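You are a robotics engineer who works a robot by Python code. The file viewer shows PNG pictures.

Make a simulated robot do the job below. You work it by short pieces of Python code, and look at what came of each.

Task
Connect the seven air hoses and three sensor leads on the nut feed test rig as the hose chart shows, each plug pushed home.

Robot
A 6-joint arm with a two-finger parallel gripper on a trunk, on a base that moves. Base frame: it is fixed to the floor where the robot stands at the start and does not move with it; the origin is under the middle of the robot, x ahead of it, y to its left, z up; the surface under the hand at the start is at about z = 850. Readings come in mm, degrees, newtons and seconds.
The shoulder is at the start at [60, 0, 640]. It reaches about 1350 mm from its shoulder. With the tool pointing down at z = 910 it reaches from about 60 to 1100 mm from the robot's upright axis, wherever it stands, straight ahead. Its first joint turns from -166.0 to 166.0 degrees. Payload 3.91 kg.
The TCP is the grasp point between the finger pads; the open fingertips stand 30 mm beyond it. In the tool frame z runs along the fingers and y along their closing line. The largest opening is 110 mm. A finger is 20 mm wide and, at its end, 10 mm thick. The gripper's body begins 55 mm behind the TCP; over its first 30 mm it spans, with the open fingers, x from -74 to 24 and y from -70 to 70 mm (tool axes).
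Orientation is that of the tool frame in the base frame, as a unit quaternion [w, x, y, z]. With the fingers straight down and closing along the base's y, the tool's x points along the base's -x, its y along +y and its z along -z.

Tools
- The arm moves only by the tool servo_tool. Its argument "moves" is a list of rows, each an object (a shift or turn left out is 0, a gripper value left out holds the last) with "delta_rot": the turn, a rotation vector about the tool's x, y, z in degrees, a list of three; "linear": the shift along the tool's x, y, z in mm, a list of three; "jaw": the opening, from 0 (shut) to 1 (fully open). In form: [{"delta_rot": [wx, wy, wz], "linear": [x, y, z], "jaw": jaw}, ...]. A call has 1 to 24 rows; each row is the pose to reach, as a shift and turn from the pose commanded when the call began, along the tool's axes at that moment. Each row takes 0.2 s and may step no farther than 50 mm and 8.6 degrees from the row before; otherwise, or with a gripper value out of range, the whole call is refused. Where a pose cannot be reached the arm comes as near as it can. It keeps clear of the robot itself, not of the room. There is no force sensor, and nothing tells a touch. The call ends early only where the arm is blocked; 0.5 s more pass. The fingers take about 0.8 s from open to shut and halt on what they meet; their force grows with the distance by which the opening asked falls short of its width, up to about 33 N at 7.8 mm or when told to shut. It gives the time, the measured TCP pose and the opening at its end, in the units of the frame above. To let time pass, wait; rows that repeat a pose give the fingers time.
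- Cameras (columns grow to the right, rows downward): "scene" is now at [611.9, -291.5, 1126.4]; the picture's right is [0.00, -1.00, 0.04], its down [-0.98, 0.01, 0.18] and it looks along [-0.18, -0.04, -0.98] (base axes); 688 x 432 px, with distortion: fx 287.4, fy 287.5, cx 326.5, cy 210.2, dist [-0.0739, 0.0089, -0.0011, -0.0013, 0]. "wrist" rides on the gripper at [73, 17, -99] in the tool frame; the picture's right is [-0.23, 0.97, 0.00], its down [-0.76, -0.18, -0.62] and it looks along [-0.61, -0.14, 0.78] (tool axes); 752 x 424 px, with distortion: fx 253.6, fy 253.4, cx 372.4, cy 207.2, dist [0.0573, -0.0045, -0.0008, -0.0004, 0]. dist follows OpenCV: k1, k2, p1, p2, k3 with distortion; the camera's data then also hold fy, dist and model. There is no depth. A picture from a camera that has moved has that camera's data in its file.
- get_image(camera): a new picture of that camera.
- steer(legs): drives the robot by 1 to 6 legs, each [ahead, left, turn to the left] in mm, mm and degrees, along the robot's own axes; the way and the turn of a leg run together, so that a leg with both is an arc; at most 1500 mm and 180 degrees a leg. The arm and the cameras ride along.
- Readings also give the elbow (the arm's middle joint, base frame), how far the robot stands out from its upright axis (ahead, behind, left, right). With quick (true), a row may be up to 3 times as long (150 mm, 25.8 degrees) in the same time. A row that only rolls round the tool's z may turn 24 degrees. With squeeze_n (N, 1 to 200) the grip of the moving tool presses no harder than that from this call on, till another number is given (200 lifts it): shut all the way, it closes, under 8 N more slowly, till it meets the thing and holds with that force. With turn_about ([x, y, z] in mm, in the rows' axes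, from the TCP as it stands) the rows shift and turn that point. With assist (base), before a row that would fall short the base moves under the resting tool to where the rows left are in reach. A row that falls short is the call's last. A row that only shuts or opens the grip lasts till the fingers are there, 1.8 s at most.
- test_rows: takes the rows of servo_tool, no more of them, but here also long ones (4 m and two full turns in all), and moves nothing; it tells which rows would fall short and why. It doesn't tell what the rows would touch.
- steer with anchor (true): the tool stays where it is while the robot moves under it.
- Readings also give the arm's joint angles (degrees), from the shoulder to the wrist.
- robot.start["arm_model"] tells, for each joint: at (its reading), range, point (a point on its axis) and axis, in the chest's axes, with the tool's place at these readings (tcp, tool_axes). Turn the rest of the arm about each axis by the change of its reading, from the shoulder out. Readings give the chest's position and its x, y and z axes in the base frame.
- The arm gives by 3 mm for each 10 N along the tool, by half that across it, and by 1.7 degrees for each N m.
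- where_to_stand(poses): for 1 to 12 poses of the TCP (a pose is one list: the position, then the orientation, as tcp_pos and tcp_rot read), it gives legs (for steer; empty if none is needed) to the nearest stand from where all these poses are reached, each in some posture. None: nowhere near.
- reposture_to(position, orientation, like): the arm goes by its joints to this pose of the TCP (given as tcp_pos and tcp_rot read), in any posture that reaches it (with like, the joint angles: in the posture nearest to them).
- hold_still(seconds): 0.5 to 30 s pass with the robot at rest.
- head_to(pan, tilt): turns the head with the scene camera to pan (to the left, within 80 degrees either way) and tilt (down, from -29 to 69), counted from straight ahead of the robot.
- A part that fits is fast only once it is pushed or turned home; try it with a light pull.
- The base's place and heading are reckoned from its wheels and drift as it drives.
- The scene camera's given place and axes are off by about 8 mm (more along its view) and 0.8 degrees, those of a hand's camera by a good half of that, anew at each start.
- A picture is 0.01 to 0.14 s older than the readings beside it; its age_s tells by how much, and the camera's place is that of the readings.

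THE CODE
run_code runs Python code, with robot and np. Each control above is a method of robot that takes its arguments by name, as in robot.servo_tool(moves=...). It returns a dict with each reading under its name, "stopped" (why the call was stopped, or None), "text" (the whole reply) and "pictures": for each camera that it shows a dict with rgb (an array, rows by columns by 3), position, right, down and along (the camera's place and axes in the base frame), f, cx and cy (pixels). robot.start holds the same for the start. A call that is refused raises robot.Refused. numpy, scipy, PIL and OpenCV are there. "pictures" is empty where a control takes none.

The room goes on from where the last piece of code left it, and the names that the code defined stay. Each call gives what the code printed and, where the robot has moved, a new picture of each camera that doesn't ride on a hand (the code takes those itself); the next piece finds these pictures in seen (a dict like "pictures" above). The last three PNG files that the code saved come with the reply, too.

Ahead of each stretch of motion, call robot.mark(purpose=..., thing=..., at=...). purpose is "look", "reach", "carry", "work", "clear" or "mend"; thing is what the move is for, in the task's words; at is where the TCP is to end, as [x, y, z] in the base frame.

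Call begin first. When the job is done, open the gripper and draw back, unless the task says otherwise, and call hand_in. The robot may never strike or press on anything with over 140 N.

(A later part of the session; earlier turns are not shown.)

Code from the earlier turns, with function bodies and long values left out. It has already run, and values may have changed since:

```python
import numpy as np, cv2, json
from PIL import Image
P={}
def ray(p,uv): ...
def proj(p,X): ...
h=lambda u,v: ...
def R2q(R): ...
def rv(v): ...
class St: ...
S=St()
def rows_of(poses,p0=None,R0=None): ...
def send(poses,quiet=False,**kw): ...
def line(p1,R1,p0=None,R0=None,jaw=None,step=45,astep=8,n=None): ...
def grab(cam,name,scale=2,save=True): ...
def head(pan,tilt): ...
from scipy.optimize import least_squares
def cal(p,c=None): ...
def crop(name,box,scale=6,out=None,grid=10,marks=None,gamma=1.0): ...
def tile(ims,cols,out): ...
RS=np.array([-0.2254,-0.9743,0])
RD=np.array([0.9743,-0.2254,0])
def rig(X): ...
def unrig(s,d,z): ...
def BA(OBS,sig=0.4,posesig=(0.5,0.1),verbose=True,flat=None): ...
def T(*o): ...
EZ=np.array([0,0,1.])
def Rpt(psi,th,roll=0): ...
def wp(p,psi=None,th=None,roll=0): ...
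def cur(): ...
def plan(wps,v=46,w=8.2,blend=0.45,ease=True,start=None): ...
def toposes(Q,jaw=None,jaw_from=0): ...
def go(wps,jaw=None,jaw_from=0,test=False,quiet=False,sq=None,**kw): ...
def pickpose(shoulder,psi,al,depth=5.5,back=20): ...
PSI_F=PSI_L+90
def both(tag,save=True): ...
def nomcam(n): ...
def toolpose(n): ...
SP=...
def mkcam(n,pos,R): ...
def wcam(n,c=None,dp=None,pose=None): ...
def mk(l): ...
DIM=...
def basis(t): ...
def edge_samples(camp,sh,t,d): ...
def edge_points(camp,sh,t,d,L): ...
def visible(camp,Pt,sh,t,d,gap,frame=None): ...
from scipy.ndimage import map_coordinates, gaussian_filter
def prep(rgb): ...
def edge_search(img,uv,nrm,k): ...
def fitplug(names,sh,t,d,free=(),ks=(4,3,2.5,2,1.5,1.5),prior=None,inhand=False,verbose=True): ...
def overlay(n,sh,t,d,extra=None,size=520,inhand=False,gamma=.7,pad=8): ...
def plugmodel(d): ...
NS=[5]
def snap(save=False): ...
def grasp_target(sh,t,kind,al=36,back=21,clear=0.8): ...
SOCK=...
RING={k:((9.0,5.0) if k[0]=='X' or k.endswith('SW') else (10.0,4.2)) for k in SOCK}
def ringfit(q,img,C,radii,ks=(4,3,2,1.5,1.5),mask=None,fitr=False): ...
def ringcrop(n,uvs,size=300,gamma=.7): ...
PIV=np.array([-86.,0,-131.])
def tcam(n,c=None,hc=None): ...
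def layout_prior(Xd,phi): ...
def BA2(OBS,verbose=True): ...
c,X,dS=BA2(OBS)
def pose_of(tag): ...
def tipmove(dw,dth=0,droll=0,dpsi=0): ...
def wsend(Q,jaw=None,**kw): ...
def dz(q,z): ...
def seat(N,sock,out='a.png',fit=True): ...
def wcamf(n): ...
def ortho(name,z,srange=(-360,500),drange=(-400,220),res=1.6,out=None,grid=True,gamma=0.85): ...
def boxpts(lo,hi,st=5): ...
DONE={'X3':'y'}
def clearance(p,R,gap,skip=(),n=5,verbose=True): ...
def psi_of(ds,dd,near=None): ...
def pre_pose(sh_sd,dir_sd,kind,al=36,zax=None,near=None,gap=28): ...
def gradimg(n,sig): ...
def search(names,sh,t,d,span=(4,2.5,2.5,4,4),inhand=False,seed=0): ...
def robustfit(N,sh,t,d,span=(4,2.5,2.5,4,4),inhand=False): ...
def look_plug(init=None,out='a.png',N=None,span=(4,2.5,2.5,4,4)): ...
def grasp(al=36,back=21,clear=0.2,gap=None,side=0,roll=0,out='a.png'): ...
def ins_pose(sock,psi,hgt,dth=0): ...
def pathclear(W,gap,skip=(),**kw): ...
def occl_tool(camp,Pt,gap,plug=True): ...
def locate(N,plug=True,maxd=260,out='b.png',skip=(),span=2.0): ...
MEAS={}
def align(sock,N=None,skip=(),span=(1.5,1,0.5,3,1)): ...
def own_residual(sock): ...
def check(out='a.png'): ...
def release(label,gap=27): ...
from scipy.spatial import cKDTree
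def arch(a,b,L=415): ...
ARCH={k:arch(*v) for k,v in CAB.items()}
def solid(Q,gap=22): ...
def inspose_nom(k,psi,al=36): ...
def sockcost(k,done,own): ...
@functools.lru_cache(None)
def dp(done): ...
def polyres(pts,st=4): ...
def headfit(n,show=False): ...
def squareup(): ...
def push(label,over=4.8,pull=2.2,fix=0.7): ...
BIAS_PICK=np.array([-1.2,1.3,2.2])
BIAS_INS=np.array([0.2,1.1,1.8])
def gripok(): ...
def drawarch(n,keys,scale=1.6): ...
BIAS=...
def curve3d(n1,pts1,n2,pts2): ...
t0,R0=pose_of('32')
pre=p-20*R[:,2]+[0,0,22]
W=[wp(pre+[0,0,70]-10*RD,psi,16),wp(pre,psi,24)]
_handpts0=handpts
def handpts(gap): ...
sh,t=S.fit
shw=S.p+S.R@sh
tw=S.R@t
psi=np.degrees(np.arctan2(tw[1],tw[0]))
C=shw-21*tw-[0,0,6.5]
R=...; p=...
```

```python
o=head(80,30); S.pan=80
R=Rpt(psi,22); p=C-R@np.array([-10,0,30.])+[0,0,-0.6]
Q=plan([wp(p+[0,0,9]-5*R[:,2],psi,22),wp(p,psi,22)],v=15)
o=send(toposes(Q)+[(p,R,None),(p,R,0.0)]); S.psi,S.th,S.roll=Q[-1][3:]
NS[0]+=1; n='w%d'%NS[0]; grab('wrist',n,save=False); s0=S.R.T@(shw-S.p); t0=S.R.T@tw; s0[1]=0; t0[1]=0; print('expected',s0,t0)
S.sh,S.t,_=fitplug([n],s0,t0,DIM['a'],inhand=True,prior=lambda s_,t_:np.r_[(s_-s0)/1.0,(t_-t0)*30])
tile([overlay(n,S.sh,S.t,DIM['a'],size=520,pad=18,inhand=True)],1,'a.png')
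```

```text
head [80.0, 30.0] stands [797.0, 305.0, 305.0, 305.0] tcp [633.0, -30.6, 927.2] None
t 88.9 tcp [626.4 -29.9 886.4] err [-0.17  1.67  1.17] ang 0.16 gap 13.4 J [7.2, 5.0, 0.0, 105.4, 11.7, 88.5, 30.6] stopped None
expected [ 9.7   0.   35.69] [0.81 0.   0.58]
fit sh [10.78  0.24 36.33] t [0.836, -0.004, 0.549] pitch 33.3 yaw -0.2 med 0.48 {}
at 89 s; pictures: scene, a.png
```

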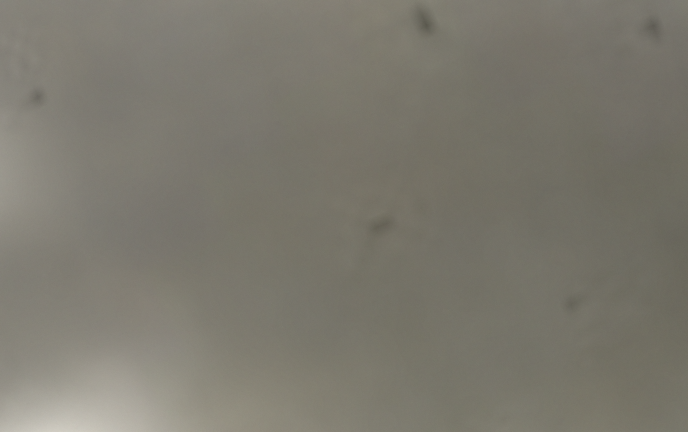

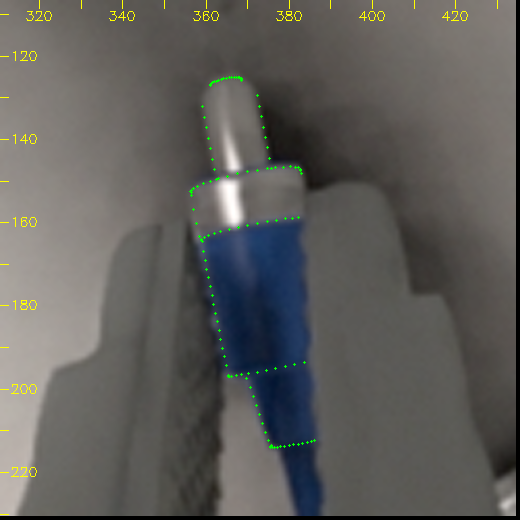

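```python
S.t=np.array([np.cos(np.radians(35)),0,np.sin(np.radians(35))]); S.sh[1]=0; BIAS=BIAS_INS
ph,th=ins_pose('GIN',PSI_F,12)
robot.mark(purpose='carry', thing='blue hose, second plug to GATE IN', at=[float(x) for x in ph])
W=[wp(S.p+[0,0,55]-8*RD,S.psi,20),wp(unrig(-185,-85,1000),148,4)]
pathclear(W,14); o=go(W)
o=head(0,30); S.pan=0
N=snap(); headfit(N[0])
S.sh,S.t,_=robustfit(N,S.sh,S.t,DIM['a'],(2,1.5,0.6,4,1),inhand=True); print(gripok())
tile([overlay(n,S.sh,S.t,DIM['a'],size=420,pad=18,inhand=True) for n in N]+[cv2.resize(P[N[1]]['rgb'],None,fx=1,fy=1)],3,'a.png')
```

```text
0:finger/table 27 | 1:finger/table 62 | 2:cam/wall 69 | 3:cam/wall 75 | 4:cam/wall 78
t 90.5 tcp [ 624.   -52.  1002.9] err [-1.48  1.1   2.9 ] ang 0.11 gap 13.4 J [5.9, -1.8, 0.0, 99.3, 1.7, 85.9, 25.8] stopped None
head [-0.1, 30.0] stands [740.0, 305.0, 305.0, 305.0] tcp [624.0, -52.1, 1003.0] None
snap 35 pose-cmd: scene [-1.88  1.45  2.06] wrist [-1.37  0.7   2.27] tcp [-1.48  1.    3.  ] rot [-0.11 -0.11  0.1 ] stands [740.0, 305.0, 305.0, 305.0]
head [-0.06  0.04] 0.52; score 0.96 fit sh [10.69  0.15 36.67] t [0.823, 0.003, 0.568] pitch 34.6 yaw 0.1 med 0.29 {}
True
at 92 s; pictures: scene
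```

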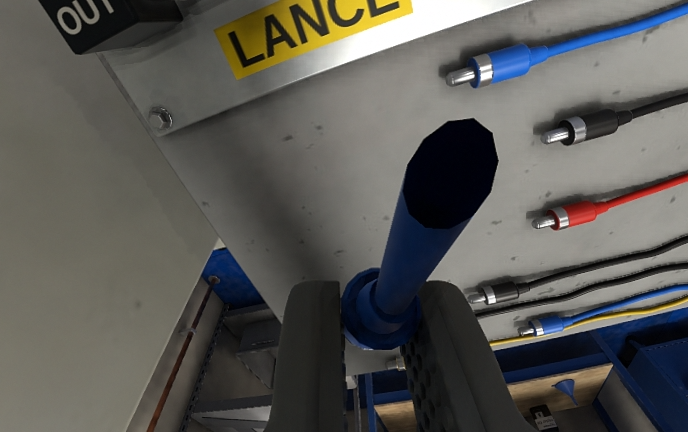

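```python
def archclear(W,keys,**kw):
    Q=plan(W,**kw); print('arch:',{k:[int(solid((ARCH[k]-q[:3]-BIAS)@Rpt(*q[3:]),14).min()) for q in Q[::2].tolist()+[Q[-1]] for q in [np.array(q)]] for k in keys})
squareup()
for az in (0,10):
    ph,th=ins_pose('GIN',PSI_F+az,12); clearance(dz(ph,-24),Rpt(PSI_F+az,th),27)
ph,th=ins_pose('GIN',PSI_F,12)
W=[wp(unrig(-140,-25,1000),160,-35),wp(ph+[0,0,22]-45*RD,PSI_F,th+1),wp(ph,PSI_F,th)]
pathclear(W,14); archclear(W,['x1']); go(W,test=True)
o=go(W)
align('GIN')
```

```text
finger/GATE 5  finger/Grod 16  cam/LANCE 16  finger/sign 18  cam/LSW 20
finger/GATE 5  finger/Grod 16  cam/LANCE 18  finger/sign 21  finger/GSW 31
0:cam/wall 83 | 1:finger/LSW 81 | 2:finger/LSW 77 | 3:finger/LSW 73 | 4:finger/LSW 68 | 5:finger/LSW 66 | 6:finger/LSW 63 | 7:finger/LANCE 57 | 8:finger/GATE 38 | 9:finger/sign 21
arch: {'x1': [94, 106, 101, 80, 28, 12]}
10 rows; every row is in reach
t 94.9 tcp [ 788.  -161.1  951.7] err [0.36 1.39 2.29] ang 0.26 gap 13.4 J [12.5, 0.1, 0.0, 111.8, -1.0, 12.5, 1.2] stopped None
snap 36 pose-cmd: scene [-1.09  0.83  1.9 ] wrist [-1.16 -0.25  2.22] tcp [0.36 1.39 2.29] rot [ 0.15 -0.05  0.15] stands [820.0, 305.0, 305.0, 305.0]
head [0.14 0.04] 0.53; score 0.98 fit sh [10.79  0.27 36.01] t [0.834, 0.001, 0.551] pitch 33.4 yaw 0.0 med 0.26 {}
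locate [ 0.27  0.33 -0.18 -0.03  0.    0.  ] sd [0.59 0.39 0.36] w:GIN(-0.2,-0.1) w:GOUT(0.1,0.1)
tip-socket (s,d,z) [-0.19 -1.36 12.46] axis lean (s,d) [-0.17 -1.13] real-cmd [-0.36  0.98  1.96]
at 95 s; pictures: scene, a.png
```

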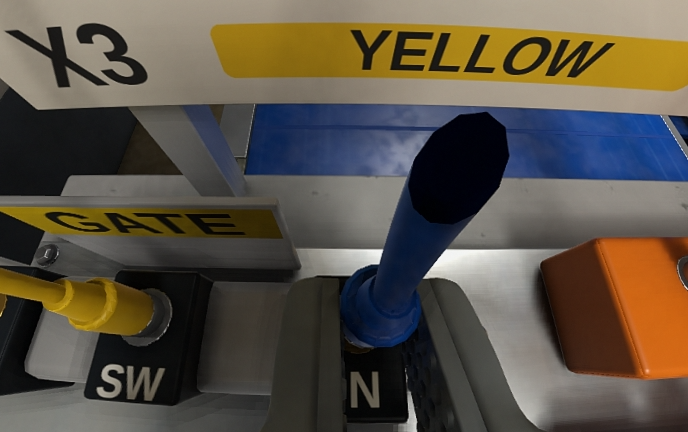

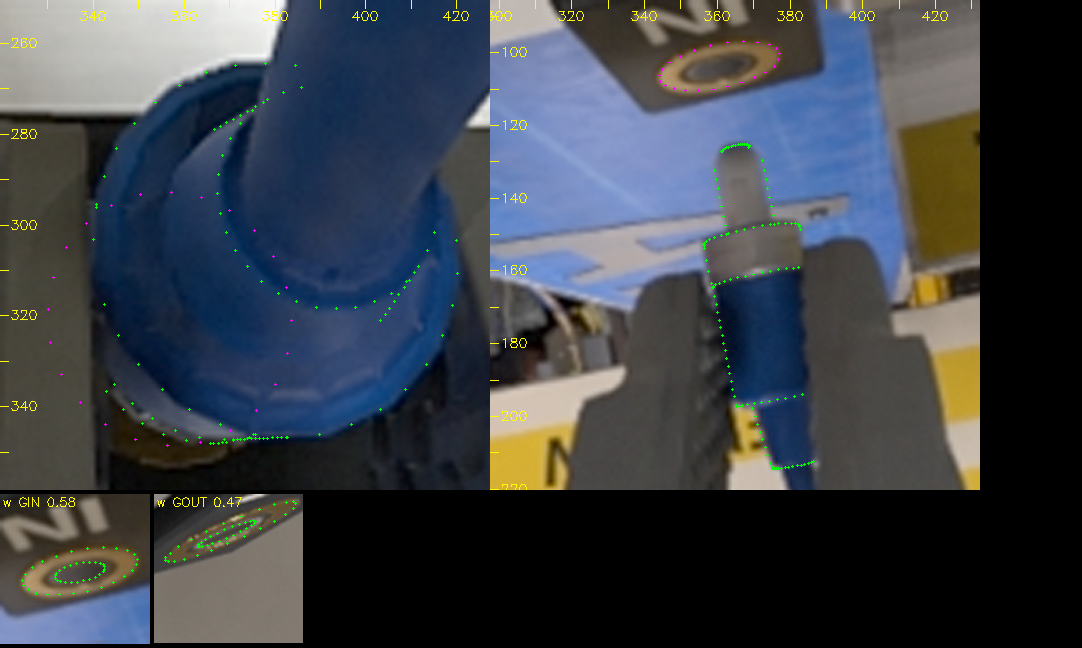

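```python
def occl_plugs(camp,Pt):
    D=camp-Pt; D/=np.linalg.norm(D,axis=1)[:,None]; Q=Pt[:,None]+D[:,None]*np.arange(1,150,1.5)[None,:,None]; occ=np.zeros(len(Pt),bool)
    for k,kind in DONE.items():
        d_=Q-SOCK[k]; rr=np.hypot(d_[...,0],d_[...,1]); occ|=(((rr<DIM[kind]['rb']+.6)&(d_[...,2]<27))|((rr<5.5)&(d_[...,2]<45))).any(1)
    return occ
def locate(N,plug=True,maxd=260,skip=(),span=2.0,verbose=True):
    tag=N[0][1:]; t0,R0=SP[tag]; ph=np.linspace(0,2*np.pi,72,endpoint=False); nn=np.stack([np.cos(ph),np.sin(ph),0*ph],1); tg3=np.stack([-np.sin(ph),np.cos(ph),0*ph],1)
    items=[]; imgs={n:prep(P[n]['rgb']) for n in N}
    def visiblepts(n,k,dp):
        q=wcam(n,dp=dp); qt=tcam(n); H,W=q['rgb'].shape[:2]; C=SOCK[k]; rs=RING[k][:1] if k in DONE else RING[k]
        Pt=np.vstack([C+r*nn for r in rs]); uv=proj(q,Pt); Rr=rv(dp[3:])@R0
        ok=(uv[:,0]>3)&(uv[:,1]>3)&(uv[:,0]<W-4)&(uv[:,1]<H-4)&~occl_tool(qt['position'],(Pt-t0-dp[:3])@Rr,P[n]['gap'],plug)&~occl_plugs(q['position'],Pt)
        if n[0]=='w': ok&=uv[:,1]<305-(uv[:,0]-150)*0.135-6
        tg=proj(q,Pt+0.1*np.vstack([tg3]*len(rs)))-uv; tg/=np.linalg.norm(tg,axis=1)[:,None]
        return Pt[ok],np.stack([-tg[ok,1],tg[ok,0]],1)
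    for n in N:
        q=wcam(n); G=[gradimg(n,1.5),gradimg(n,0.8)]
        for k,C in SOCK.items():
            if (n[0],k) in skip or k in skip: continue
            v=C-q['position']; dist=np.linalg.norm(v)
            if dist>maxd or v@q['along']<0.45*dist or -v[2]/dist<0.15: continue
            Pt,nr=visiblepts(n,k,np.zeros(6))
            if len(Pt)>=5 or (n[0]=='s' and dist<130): items.append((n,k,q,Pt,nr,G))
    def sc(Xs,lev,its):
        tot=0;wt=0
        for n,k,q,Pt,nr,G in its:
            if len(Pt)<3: continue
            uv=proj(q,(Pt[None]+Xs[:,None]).reshape(-1,3)); J=cv2.remap(G[lev],uv[:,0].reshape(len(Xs),-1).astype(np.float32),uv[:,1].reshape(len(Xs),-1).astype(np.float32),cv2.INTER_LINEAR)
            gn=J[...,0]*nr[:,0]**2+2*J[...,1]*nr[:,0]*nr[:,1]+J[...,2]*nr[:,1]**2; g=np.sqrt(np.maximum(gn,0))-0.7*np.sqrt(np.maximum(J[...,0]+J[...,2]-gn,0)); w_=min(1,len(Pt)/100)**0.5; tot=tot+w_*(g/(np.abs(g)+4)).mean(1); wt+=w_
        return tot/max(wt,1e-6)
    rng=np.random.default_rng(0); Xs=rng.normal(size=(2500,3))*span*0.7
    for sg,lev in [(0.4,0),(0.2,1),(0.1,1)]:
        top=Xs[np.argsort(-(sc(Xs,lev,items)-0.003*(Xs**2).sum(1)))[:20]]; Xs=np.repeat(top,40,0)+rng.normal(size=(800,3))*sg
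    sft=Xs[sc(Xs,1,items).argmax()]; x=np.r_[-sft,0,0,0]; good=[]
    for n,k,q,_,_,G in items:
        Pt,nr=visiblepts(n,k,x)
        if len(Pt)<5: continue
        s_=sc(sft+rng.normal(size=(200,3))*0.3,1,[(n,k,q,Pt,nr,G)]).max()
        if s_>0.25: good.append((n,k,Pt,nr,s_))
    ks=sorted({g[1] for g in good}); x=np.r_[x,np.zeros(3*len(ks))]
    for kk in (2,1.5,1):
        ob=[]
        for n,k,Pt,nr,s_ in good:
            i=6+3*ks.index(k); uv=proj(wcam(n,dp=x[:6]),Pt+x[i:i+3]); off,w=edge_search(imgs[n],uv,nr,kk); ob.append((n,i,Pt,nr,uv+nr*off[:,None],w*min(1,(14/len(Pt))**0.5)/0.55))
        def res(x):
            cams={n:wcam(n,dp=x[:6]) for n in N}
            return np.concatenate([((proj(cams[n],Pt+x[i:i+3])-tg)*nr).sum(1)*w for n,i,Pt,nr,tg,w in ob]+[x[:3]/1.0,x[3:6]/0.2,x[6:]/0.3])
        r_=least_squares(res,x,loss='soft_l1'); x=r_.x
    dS[tag]=x[:6]; sd=np.sqrt(np.diag(np.linalg.inv(r_.jac.T@r_.jac))); OWN[tag]={k:x[6+3*i:9+3*i] for i,k in enumerate(ks)}
    if verbose: print('locate',x[:6],'sd',sd[:3],' '.join('%s:%s/%d'%(g[0][0],g[1],len(g[2])) for g in good))
    ims=[]
    for n,k,Pt,nr,s_ in good[:7]:
        q=wcamf(n); al=proj(q,SOCK[k]+RING[k][0]*nn); H,W=P[n]['rgb'].shape[:2]; lo=al.min(0)-4; hi=al.max(0)+4; c_=(lo+hi)/2; r=max(hi-lo)/2
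        x0=int(np.clip(c_[0]-r,0,W-2*r)); y0=int(np.clip(c_[1]-r,0,H-2*r))
        im=crop(n,(x0,y0,int(x0+2*r),int(y0+2*r)),136/(2*r),marks=[(u,v,(0,255,0)) for u,v in proj(q,Pt+OWN[tag][k])[::3]],gamma=.7,grid=0); cv2.putText(im,'%s %s %.2f'%(n[0],k,s_),(2,12),0,0.42,(255,255,0),1); ims.append(im)
    return ims
OWN={}
def own_residual(sock):
    c_=OWN[S.N[0][1:]].get(sock,np.zeros(3)); return np.array([c_@RS,c_@RD,c_[2]])
align('GIN',S.N); print(own_residual('GIN'))
```

```text
head [0.14 0.04] 0.53; score 0.98 fit sh [10.79  0.26 36.02] t [0.834, 0.0, 0.551] pitch 33.5 yaw 0.0 med 0.27 {}
locate [ 0.04  0.65  0.03 -0.11  0.01 -0.03] sd [0.27 0.26 0.19] s:X1/16 s:GSW/49 w:1A/11 w:X1/52 w:GIN/144 w:GSW/51 w:GOUT/144
tip-socket (s,d,z) [-0.37 -1.63 12.66] axis lean (s,d) [-0.07 -1.1 ] real-cmd [-0.59  1.31  2.17]
[-0.02  0.01  0.09]
at 95 s; pictures: a.png
```

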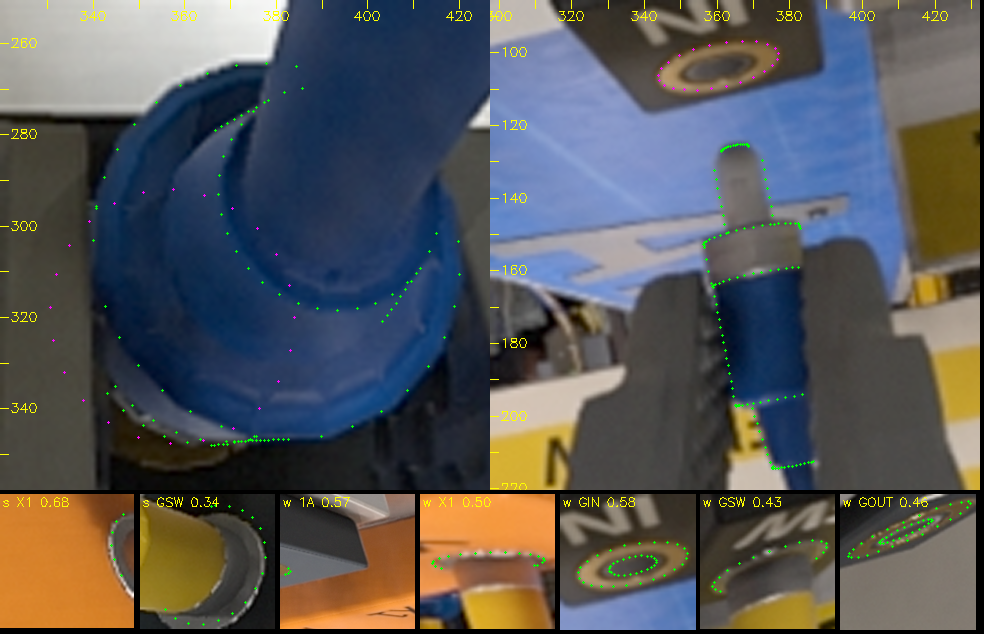

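```python
def depthscan(N,sock,rng_=np.arange(-3,3.01,0.25),verbose=True):
    "slide the hand along the wrist camera's ray to the socket; score the rings in the head view"
    tag=N[0][1:]; n=N[0]; t0,R0=SP[tag]; x0=dS[tag]; v=SOCK[sock]-wcamf(N[1])['position']; v/=np.linalg.norm(v); G=gradimg(n,0.9); qt=tcam(n)
    ph=np.linspace(0,2*np.pi,120,endpoint=False); nn=np.stack([np.cos(ph),np.sin(ph),0*ph],1); tg3=np.stack([-np.sin(ph),np.cos(ph),0*ph],1); out={}
    for k in SOCK:
        q=wcamf(n); w=SOCK[k]-q['position']
        if np.linalg.norm(w)>200 or w@q['along']<0.5*np.linalg.norm(w): continue
        row=[]
        for a in rng_:
            dp=x0+np.r_[a*v,0,0,0]; q=wcam(n,dp=dp); Pt=SOCK[k]+RING[k][0]*nn; uv=proj(q,Pt)
            ok=(uv[:,0]>3)&(uv[:,1]>3)&(uv[:,0]<684)&(uv[:,1]<428)&~occl_tool(qt['position'],(Pt-t0-dp[:3])@(rv(dp[3:])@R0),P[n]['gap'])&~occl_plugs(q['position'],Pt)
            if ok.sum()<4: row.append(np.nan); continue
            tg=proj(q,Pt+0.1*tg3)-uv; tg/=np.linalg.norm(tg,axis=1)[:,None]; nr=np.stack([-tg[ok,1],tg[ok,0]],1); U=uv[ok].astype(np.float32)
            J=cv2.remap(G,U[None,:,0],U[None,:,1],cv2.INTER_LINEAR)[0]; gn=J[:,0]*nr[:,0]**2+2*J[:,1]*nr[:,0]*nr[:,1]+J[:,2]*nr[:,1]**2
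            g=np.sqrt(np.maximum(gn,0))-0.7*np.sqrt(np.maximum(J[:,0]+J[:,2]-gn,0)); row.append((g/(np.abs(g)+4)).mean())
        row=np.array(row)
        if np.isfinite(row).any() and np.nanmax(row)>0.25: out[k]=(float(rng_[np.nanargmax(row)]),round(float(np.nanmax(row)),2))
    if verbose: print('depth scan',out)
    return out,v
o_,v=depthscan(S.N,'GIN')
tile([crop(S.N[0],(100,265,190,355),5,gamma=.6,marks=[(u,v_,(0,255,0)) for u,v_ in proj(wcamf(S.N[0]),SOCK['GSW']+9.3*np.array([[np.cos(a),np.sin(a),0] for a in np.arange(0,6.28,.2)]))]),crop(S.N[0],(320,300,410,390),5,gamma=.45)],2,'a.png')
print({k:np.round(rig(SOCK[k]+c_)-rig(SOCK[k]),2) for k,c_ in OWN['36'].items()}); print(MEAS['25'],MEAS['26'])
```

```text
depth scan {'X1': (-0.5, 0.61), 'GIN': (1.75, 0.58), 'GSW': (1.5, 0.54), 'GOUT': (-1.0, 0.62)}
{'1A': array([-0.07,  0.26,  0.22]), 'GIN': array([-0.02,  0.01,  0.09]), 'GOUT': array([ 0.01, -0.03, -0.08]), 'GSW': array([ 0.12, -0.03,  0.05]), 'X1': array([-0.  , -0.15, -0.45])}
[('s25', 'GIN', array([540.97, 298.39])), ('s25', 'GOUT', array([172.25, 323.19])), ('w25', 'GIN', array([243.6 , 121.82])), ('w25', 'GSW', array([357.28, 103.61])), ('w25', 'GOUT', array([491.79,  52.35]))] [('s26', 'GIN', array([586.08, 293.48])), ('s26', 'GOUT', array([124.38, 324.15])), ('w26', 'GIN', array([255.19, 161.02])), ('w26', 'GOUT', array([506.2 ,  98.48]))]
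at 95 s; pictures: a.png
```

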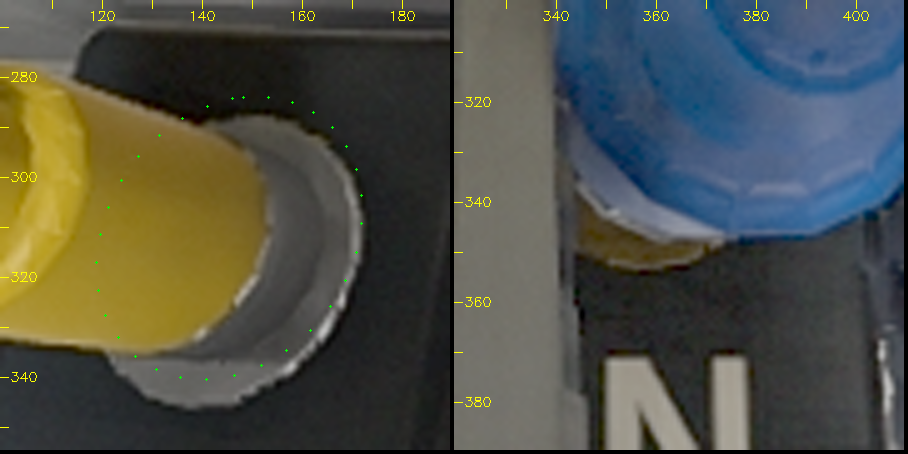

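```python
def applydepth(a,v):
    tag=S.N[0][1:]; dS[tag]=dS[tag]+np.r_[a*v,0,0,0]; t0,R0=pose_of(tag); S.off=rig(t0+R0@(S.sh+S.t*DIM[S.kind]['Lp']))-rig(SOCK[S.sock]); print('offset now',S.off)
applydepth(1.6,v)
_align0=align
def align(sock,N=None,**kw):
    _align0(sock,N,**kw); S.scan,S.v=depthscan(S.N,sock)
print(push(('blue','GATE IN')))
```

```text
offset now [-0.21 -0.13 12.14]
entry: z lag 1.6; push: z lag 5.2 of 4.8; pull: z lag -1.5 of -2.2
snap 37 pose-cmd: scene [-0.96  0.9  -0.7 ] wrist [-0.47  1.11  1.19] tcp [-1.69  1.48  0.46] rot [0.06 0.17 0.28] stands [819.0, 305.0, 305.0, 305.0]
head [0.16 0.08] 0.47; fit sh [10.47  0.3  35.77] t [0.834, 0.003, 0.552] pitch 33.5 yaw 0.2 med 0.23 {}
locate [ 0.49 -0.4  -0.85  0.12 -0.07 -0.23] sd [0.29 0.31 0.32] s:GSW/49 w:1A/25 w:LIN/144
shoulder-face [ 0.3  -1.38  0.45] slip in hand -0.4
True
at 98 s; pictures: scene, a.png
```

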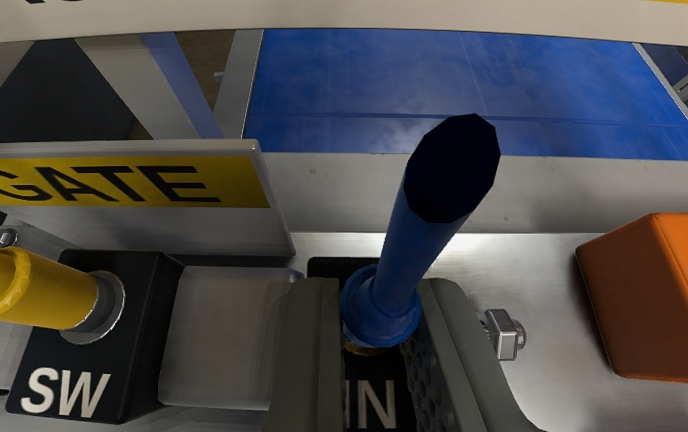

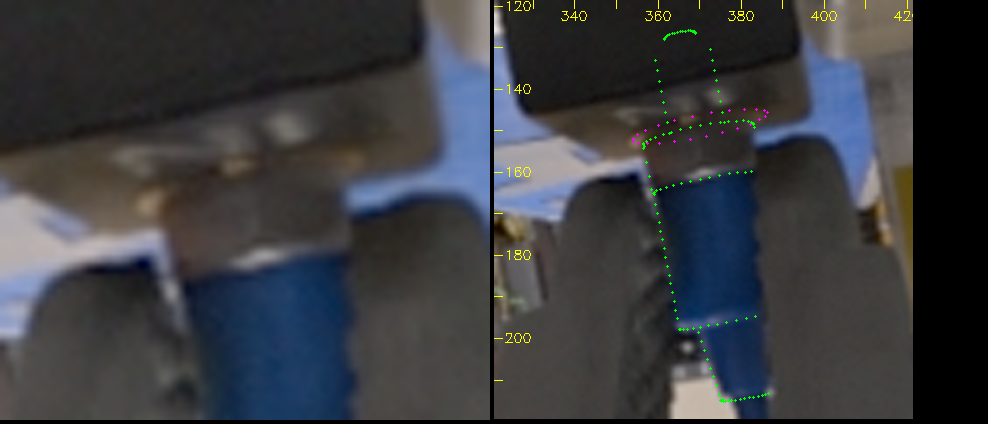

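```python
release(('blue','GATE IN'),gap=28)
for k in ['GIN','GSW','GOUT']: SOCK[k]=SOCK[k]-1.4*RD
robot.mark(purpose='reach', thing='black hose 2B-GATE OUT, first plug', at=[float(x) for x in unrig(280,-293,881)])
o=go([wp(S.p-120*S.R[:,2]-12*RS),wp(unrig(-60,-140,1060),178,-44)],jaw=0.22,jaw_from=3)
N=snap(); headfit(N[0]); locate(N,plug=False,maxd=400)
Image.fromarray(drawarch(N[1],['x1','x3','2a'])[:520]).save('a.png')
```

```text
t 101.5 tcp [ 543.3 -160.7 1061.1] err [-0.42  1.79  1.1 ] ang 0.19 gap 24.3 J [24.7, -21.8, 0.0, 116.3, 22.0, 45.6, -32.5] stopped None
snap 38 pose-cmd: scene [-1.66  1.71  1.57] wrist [-2.25  2.2   2.52] tcp [-0.42  1.79  1.1 ] rot [-0.05 -0.29 -0.1 ] stands [576.0, 305.0, 305.0, 305.0]
head [0.04 0.12] 0.56; locate [-1.14 -0.12 -1.02  0.02 -0.49  0.09] sd [0.44 0.38 0.46] s:1A/144 s:2A/47 s:3A/144 s:1B/144 s:2B/144 s:3B/144 s:P/144 s:LIN/144 s:LSW/144 s:LOUT/144 s:X1/51 s:X2/144 s:X3/51 s:GIN/48 s:GSW/30 s:GOUT/21 w:1A/144 w:2A/48 w:3A/144 w:1B/144 w:2B/144 w:3B/144 w:LIN/144 w:LSW/144 w:LOUT/144
at 101 s; pictures: scene, a.png
```

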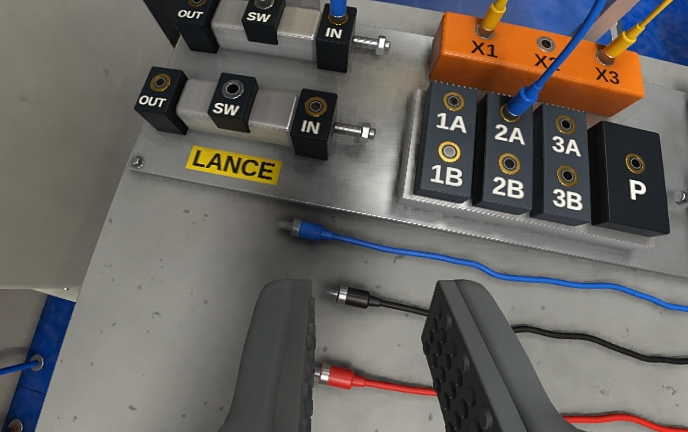

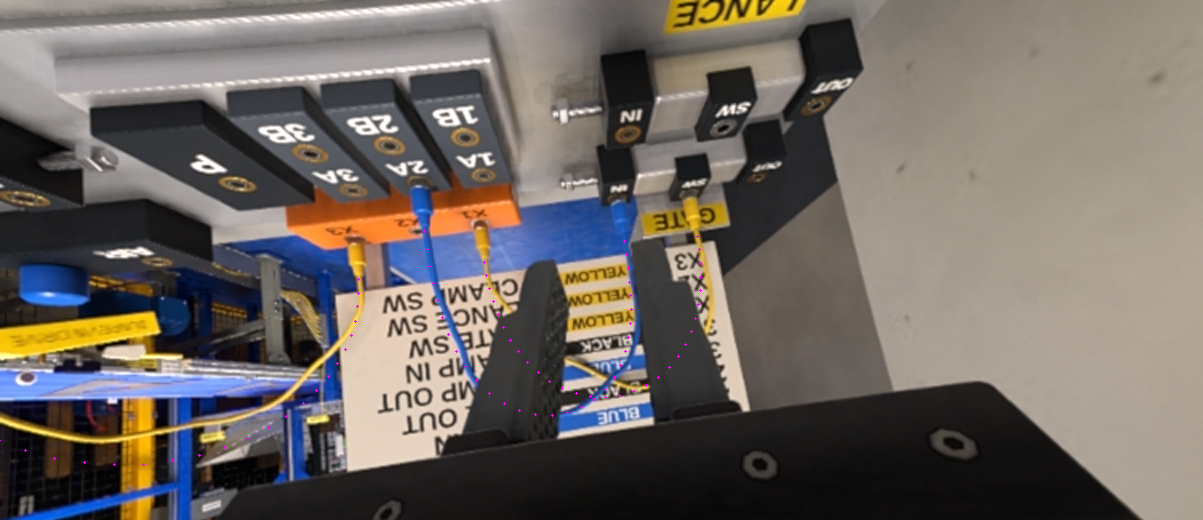

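```python
DIM['a']['rb']=7.15
BIAS=BIAS_PICK
p,pre,psi=pre_pose((308,-293.5),(1,0),'a',gap=24)
W=[wp(unrig(150,-250,1030),222,0),wp(pre+[0,0,50]-25*RS,psi-4,31),wp(pre,psi,36)]
go(W,test=True)
o=go(W)
N=look_plug()
```

```text
psi 257.0 finger/table 1  head/table 13  body/table 62  wrist/table 76  cam/table 153
15 rows; every row is in reach
t 105.4 tcp [ 321.6 -444.6  911.2] err [-0.62  0.77  4.35] ang 0.23 gap 24.3 J [48.7, -13.5, 0.0, 124.1, -36.5, 52.7, -107.3] stopped None
snap 39 pose-cmd: scene [-0.57 -0.06  4.36] wrist [0.62 2.11 2.72] tcp [-0.62  0.77  4.35] rot [ 0.24 -0.2   0.02] stands [422.0, 305.0, 305.0, 474.0]
head [-0.14  0.54] 0.53; score 1.02 fit sh [ 3.63  0.15 68.02] t [0.808, 0.007, 0.59] pitch 36.1 yaw 0.4 med 0.26 {}
world sh [ 307.32 -292.47  857.56] elev -0.4 psi 256.6
at 105 s; pictures: scene, a.png
```

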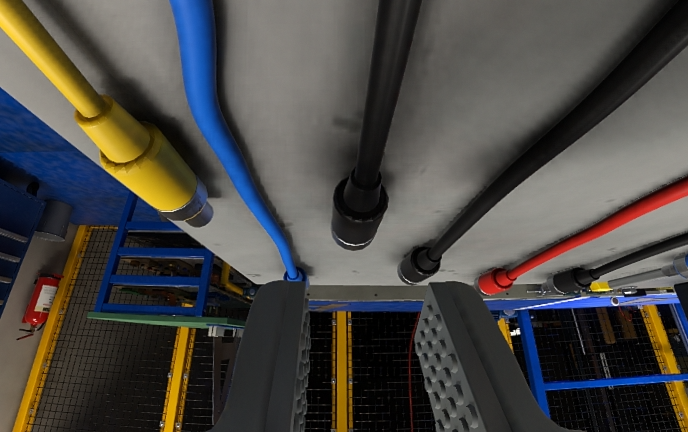

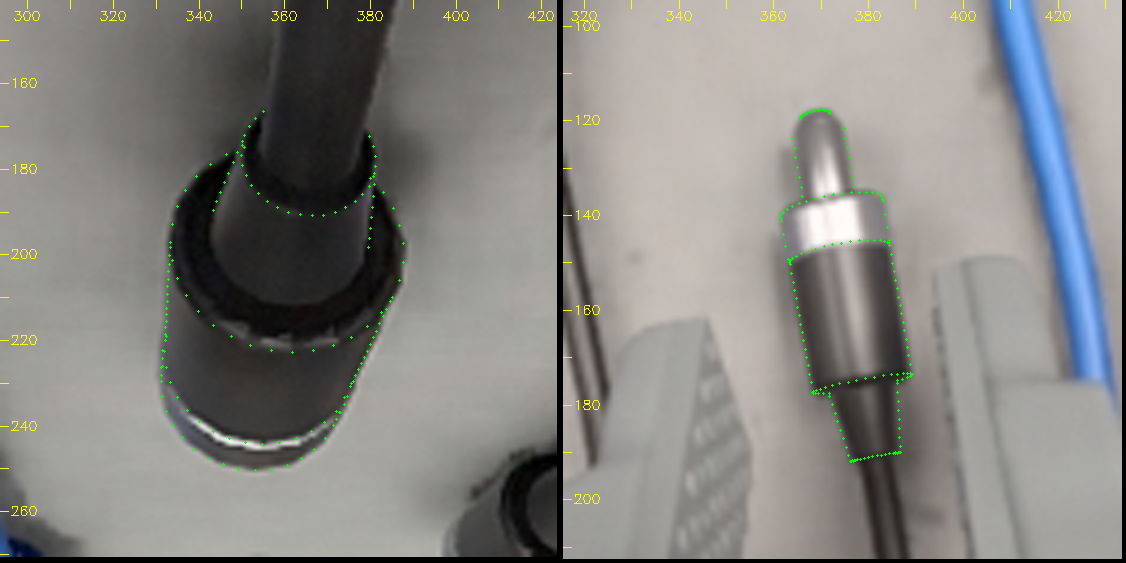

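```python
grasp(out='b.png',clear=0.0)
if gripok():
    squareup(); BIAS=BIAS_INS
    ph,th=ins_pose('2B',PSI_F+8,12); clearance(dz(ph,-24),Rpt(PSI_F+8,th),28)
    W=[wp(S.p+[0,0,75]-25*RS+10*RD,S.psi-3,30),wp(unrig(120,-180,1020),210,-14),wp(ph+[0,0,40]-40*RD,PSI_F+10,th+3),wp(ph,PSI_F+8,th)]
    archclear(W,['2a']); t_=go(W,test=True)
    robot.mark(purpose='carry', thing='black hose, first plug to 2B', at=[float(x) for x in ph])
    o=go(W)
    align('2B')
```

```text
t 107.1 tcp [ 319.1 -456.1  880.5] err [-0.37  1.34  3.51] ang 0.20 gap 13.4 J [49.8, -11.7, 0.0, 125.9, -38.3, 49.5, -105.1] stopped None
snap 40 pose-cmd: scene [0.   0.62 3.56] wrist [-0.62  0.76  1.94] tcp [-0.37  1.34  3.51] rot [ 0.21 -0.07 -0.09] stands [421.0, 305.0, 305.0, 484.0]
head [-0.3   0.64] 0.35; score 0.91 fit sh [11.85  0.05 37.14] t [0.81, -0.002, 0.586] pitch 35.9 yaw -0.1 med 0.20 {}
depth 7.0 back 21.9
finger/valves 6  finger/plug 2A 34  finger/plug 2A+ 36  finger/mbase 37  finger/plate 46
arch: {'2a': [282, 247, 205, 183, 173, 153, 132, 89, 40, 40]}
17 rows; every row is in reach
t 111.1 tcp [ 634.7 -298.8  952.6] err [0.67 0.59 1.45] ang 0.30 gap 13.4 J [34.8, -7.4, 0.0, 119.1, 54.9, 29.3, -69.4] stopped None
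snap 41 pose-cmd: scene [-0.25  1.35  0.74] wrist [0.66 1.95 3.14] tcp [0.67 0.59 1.45] rot [ 0.01 -0.13 -0.22] stands [665.0, 305.0, 305.0, 353.0]
head [0.1 0.1] 0.37; score 0.84 fit sh [11.65  0.31 37.05] t [0.795, -0.006, 0.607] pitch 37.4 yaw -0.3 med 0.04 {}
locate [-0.32 -0.13 -1.57 -0.02 -0.26 -0.  ] sd [0.2  0.18 0.22] s:1A/144 s:2A/46 s:3A/144 s:1B/144 s:3B/56 s:P/144 s:LIN/20 s:X1/51 s:X2/144 s:X3/51 s:GIN/48 w:1A/144 w:2A/32 w:3A/144 w:1B/144 w:2B/144 w:3B/144 w:P/144 w:LIN/144
tip-socket (s,d,z) [-0.28  0.47 10.79] axis lean (s,d) [0.06 1.93] real-cmd [0.04 1.16 0.21]
depth scan {'1A': (0.25, 0.67), '2A': (0.25, 0.39), '3A': (0.0, 0.74), '1B': (0.0, 0.64), '3B': (-0.25, 0.68), 'P': (0.0, 0.72), 'LIN': (3.0, 0.67), 'X1': (2.75, 0.74), 'X2': (1.25, 0.75)}
at 111 s; pictures: scene, b.png, a.png
```

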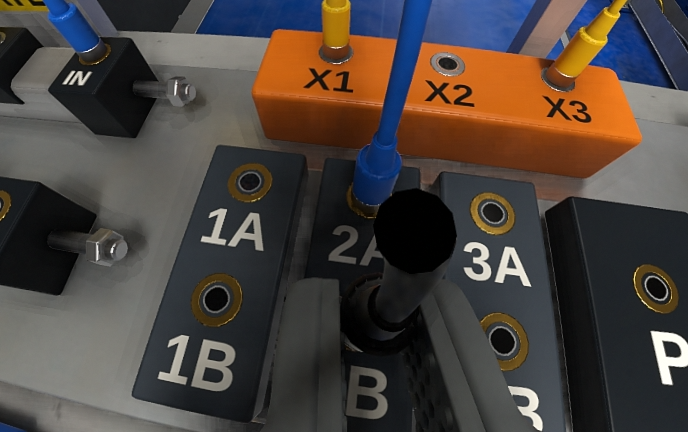

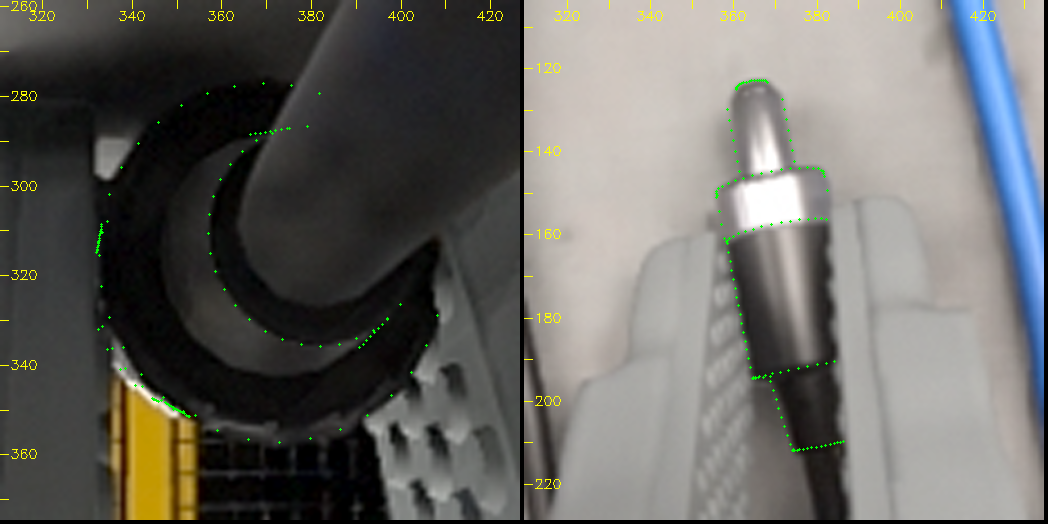

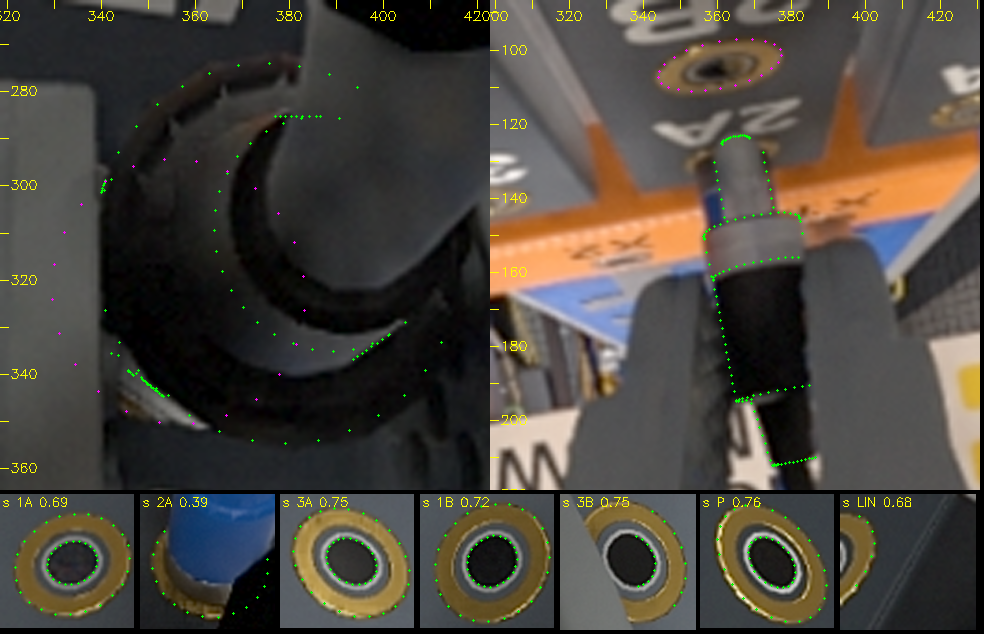

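```python
S.gam=0.42
def prep(rgb):
    lab=cv2.cvtColor(gaussian_filter((rgb/255.).astype(np.float32),(0.6,0.6,0))**S.gam,cv2.COLOR_RGB2Lab); return lab*np.float32([1.3,1,1])
def gradimg(n,sig):
    lab=cv2.cvtColor(gaussian_filter((P[n]['rgb']/255.).astype(np.float32),(0.5,0.5,0))**S.gam,cv2.COLOR_RGB2Lab)*np.float32([1.3,1,1])
    gx=gaussian_filter(lab,(sig,sig,0),order=(0,1,0)); gy=gaussian_filter(lab,(sig,sig,0),order=(1,0,0))
    return np.stack([(gx*gx).sum(-1),(gx*gy).sum(-1),(gy*gy).sum(-1)],-1)*sig*sig
_overlay0=overlay
def overlay(n,sh,t,d,**kw):
    kw.setdefault('gamma',0.5); return _overlay0(n,sh,t,d,**kw)
S.sh=np.array([11.85,0,37.0]); S.t=np.array([np.cos(np.radians(35.3)),0,np.sin(np.radians(35.3))])
align('2B',S.N)
```

```text
head [0.1 0.1] 0.38; score 0.96 fit sh [12.15  0.64 36.64] t [0.813, 0.017, 0.582] pitch 35.6 yaw 1.0 med 0.14 {}
locate [-0.4  -0.2  -1.59  0.01 -0.29  0.01] sd [0.19 0.18 0.2 ] s:1A/144 s:2A/46 s:3A/144 s:1B/144 s:3B/66 s:P/144 s:LIN/20 s:X1/51 s:X2/144 s:X3/51 s:GIN/48 w:1A/144 w:2A/30 w:3A/144 w:1B/144 w:2B/144 w:3B/144 w:P/144 w:LIN/144
tip-socket (s,d,z) [-0.71 -0.65 10.6 ] axis lean (s,d) [-1.07  0.03] real-cmd [-0.04  1.1   0.18]
depth scan {'1A': (0.25, 0.65), '2A': (0.25, 0.43), '3A': (0.0, 0.7), '1B': (0.0, 0.62), '2B': (0.25, 0.65), '3B': (-0.25, 0.65), 'P': (0.0, 0.69), 'LIN': (3.0, 0.63), 'X1': (2.75, 0.69), 'X2': (1.25, 0.69)}
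at 111 s; pictures: a.png
```

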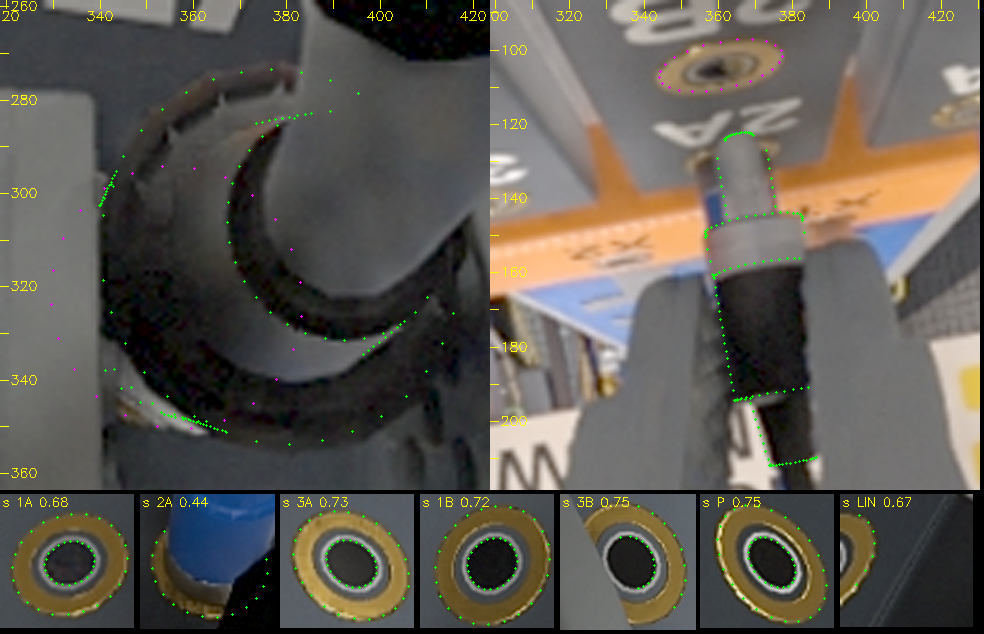

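```python
S.off[:2]=[-0.4,-0.5]
print(push(('black','2B')))
```

```text
entry: z lag 1.5; push: z lag 5.7 of 4.8; pull: z lag -1.8 of -2.2
snap 42 pose-cmd: scene [ 0.21  1.11 -1.89] wrist [ 0.03  1.18 -0.83] tcp [ 0.82  0.45 -1.02] rot [ 0.29 -0.09 -0.18] stands [666.0, 305.0, 305.0, 352.0]
head [0.06 0.02] 0.41; fit sh [11.97  0.79 36.85] t [0.809, 0.015, 0.588] pitch 36.0 yaw 0.9 med 0.23 {}
locate [-0.14 -0.19 -1.11 -0.11 -0.24 -0.03] sd [0.16 0.2  0.25] s:1A/144 s:2A/46 s:3A/144 s:1B/144 s:3B/119 s:X1/45 s:X2/144 s:X3/51 s:GIN/48 w:1A/144 w:3A/144 w:1B/144 w:3B/144
shoulder-face [-0.1   0.43 -0.13] slip in hand -0.0
True
at 115 s; pictures: scene, a.png
```

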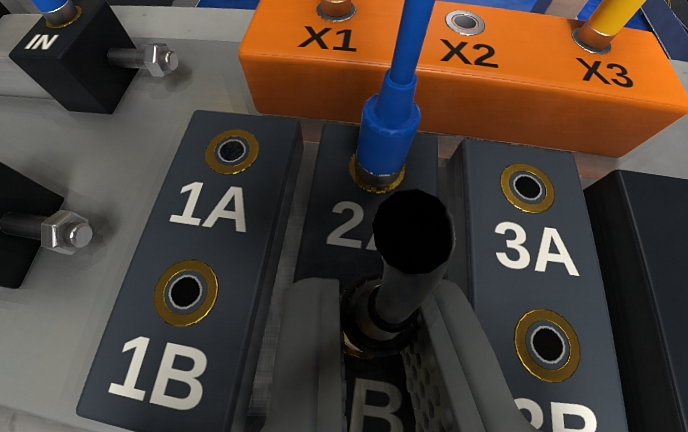

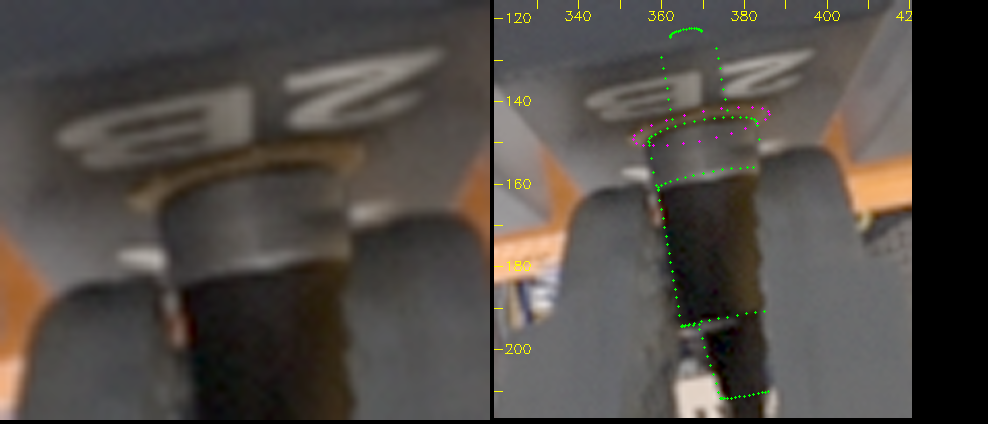

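```python
release(('black','2B'),gap=28)
robot.mark(purpose='reach', thing='black hose 2B-GATE OUT, second plug', at=[float(x) for x in unrig(-170,-260,881)])
o=go([wp(S.p-110*S.R[:,2]+12*RS),wp(unrig(40,-190,1075),165,-40),wp(unrig(-140,-320,1070),138,-24)])
N=snap(); headfit(N[0])
ortho(N[0],857.5,(-300,-20),(-380,-160),3.5,out='a.png');
```

```text
t 119.2 tcp [ 386.9  -42.3 1071.5] err [0.52 1.67 1.5 ] ang 0.08 gap 28.4 J [-3.1, -32.2, 0.0, 117.2, -17.2, 78.1, 46.2] stopped None
snap 43 pose-cmd: scene [-0.44  2.56  1.79] wrist [-0.24  1.16  2.55] tcp [0.52 1.67 1.5 ] rot [-0.16 -0.01 -0.06] stands [456.0, 305.0, 305.0, 305.0]
head [ 0.1  -0.02] 0.53;
at 119 s; pictures: scene, a.png
```

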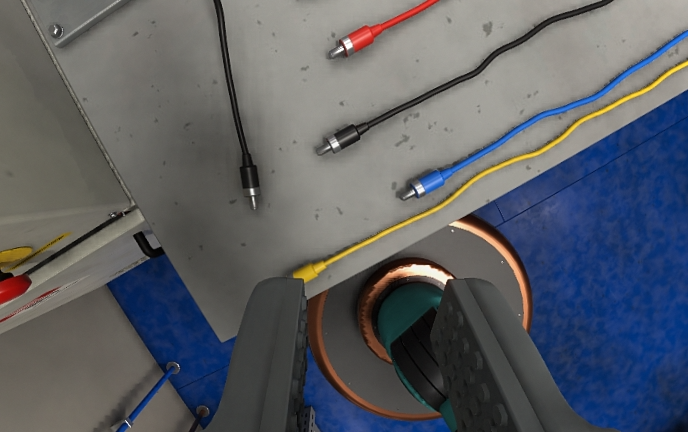

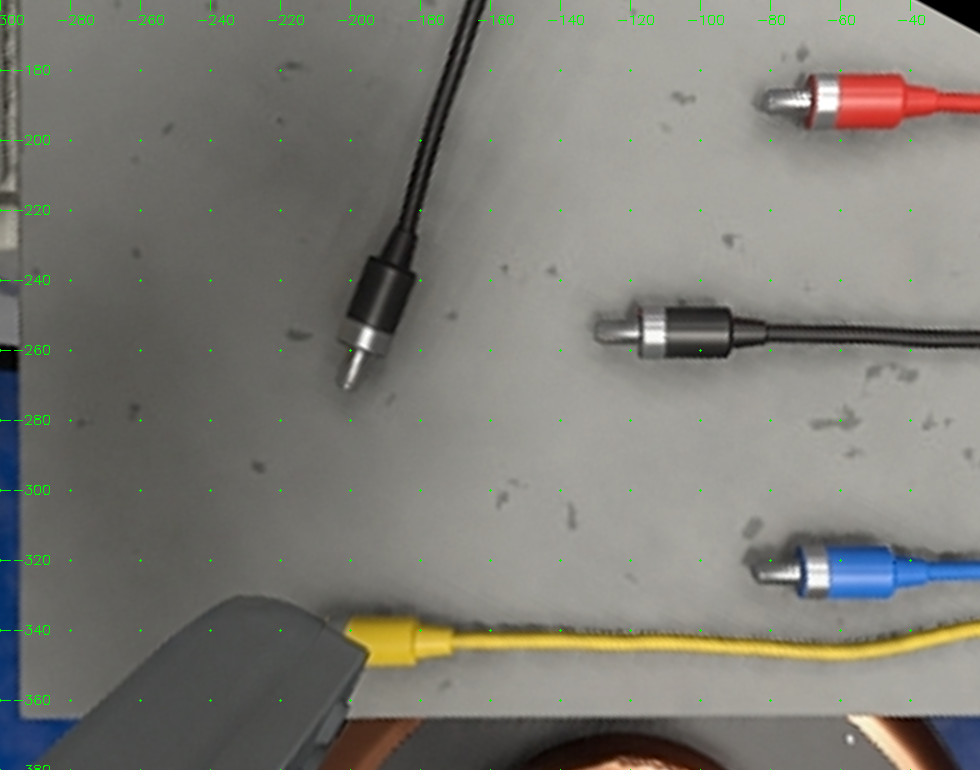

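```python
BIAS=BIAS_PICK
p,pre,psi=pre_pose((-197,-260),(-0.35,-0.94),'a')
W=[wp(pre+[0,0,70]-10*RD,psi,27),wp(pre,psi,36)]
go(W,test=True)
robot.mark(purpose='reach', thing='black hose 2B-GATE OUT, second plug', at=[float(x) for x in p])
o=go(W)
N=look_plug(span=(4,3,3,5,5))
```

```text
psi 146.6 finger/table 1  head/table 13  head/plate 44  body/table 62  wrist/table 76
9 rows; every row is in reach
t 121.5 tcp [493.8 -24.6 908.6] err [-1.36  2.62  1.75] ang 0.11 gap 28.4 J [9.7, -3.1, 0.0, 114.7, 13.9, 101.5, 22.5] stopped None
snap 44 pose-cmd: scene [-1.28  2.46  1.83] wrist [-0.86  2.51  0.71] tcp [-1.36  2.62  1.75] rot [-0.17 -0.05 -0.1 ] stands [656.0, 305.0, 305.0, 305.0]
head [-0.1 -0.1] 0.39; score 0.83 fit sh [ 4.95 -0.38 65.91] t [0.786, 0.028, 0.618] pitch 38.2 yaw 1.6 med 0.24 {}
world sh [-197.54 -259.61  857.77] elev -2.3 psi 144.8
at 122 s; pictures: scene, a.png
```

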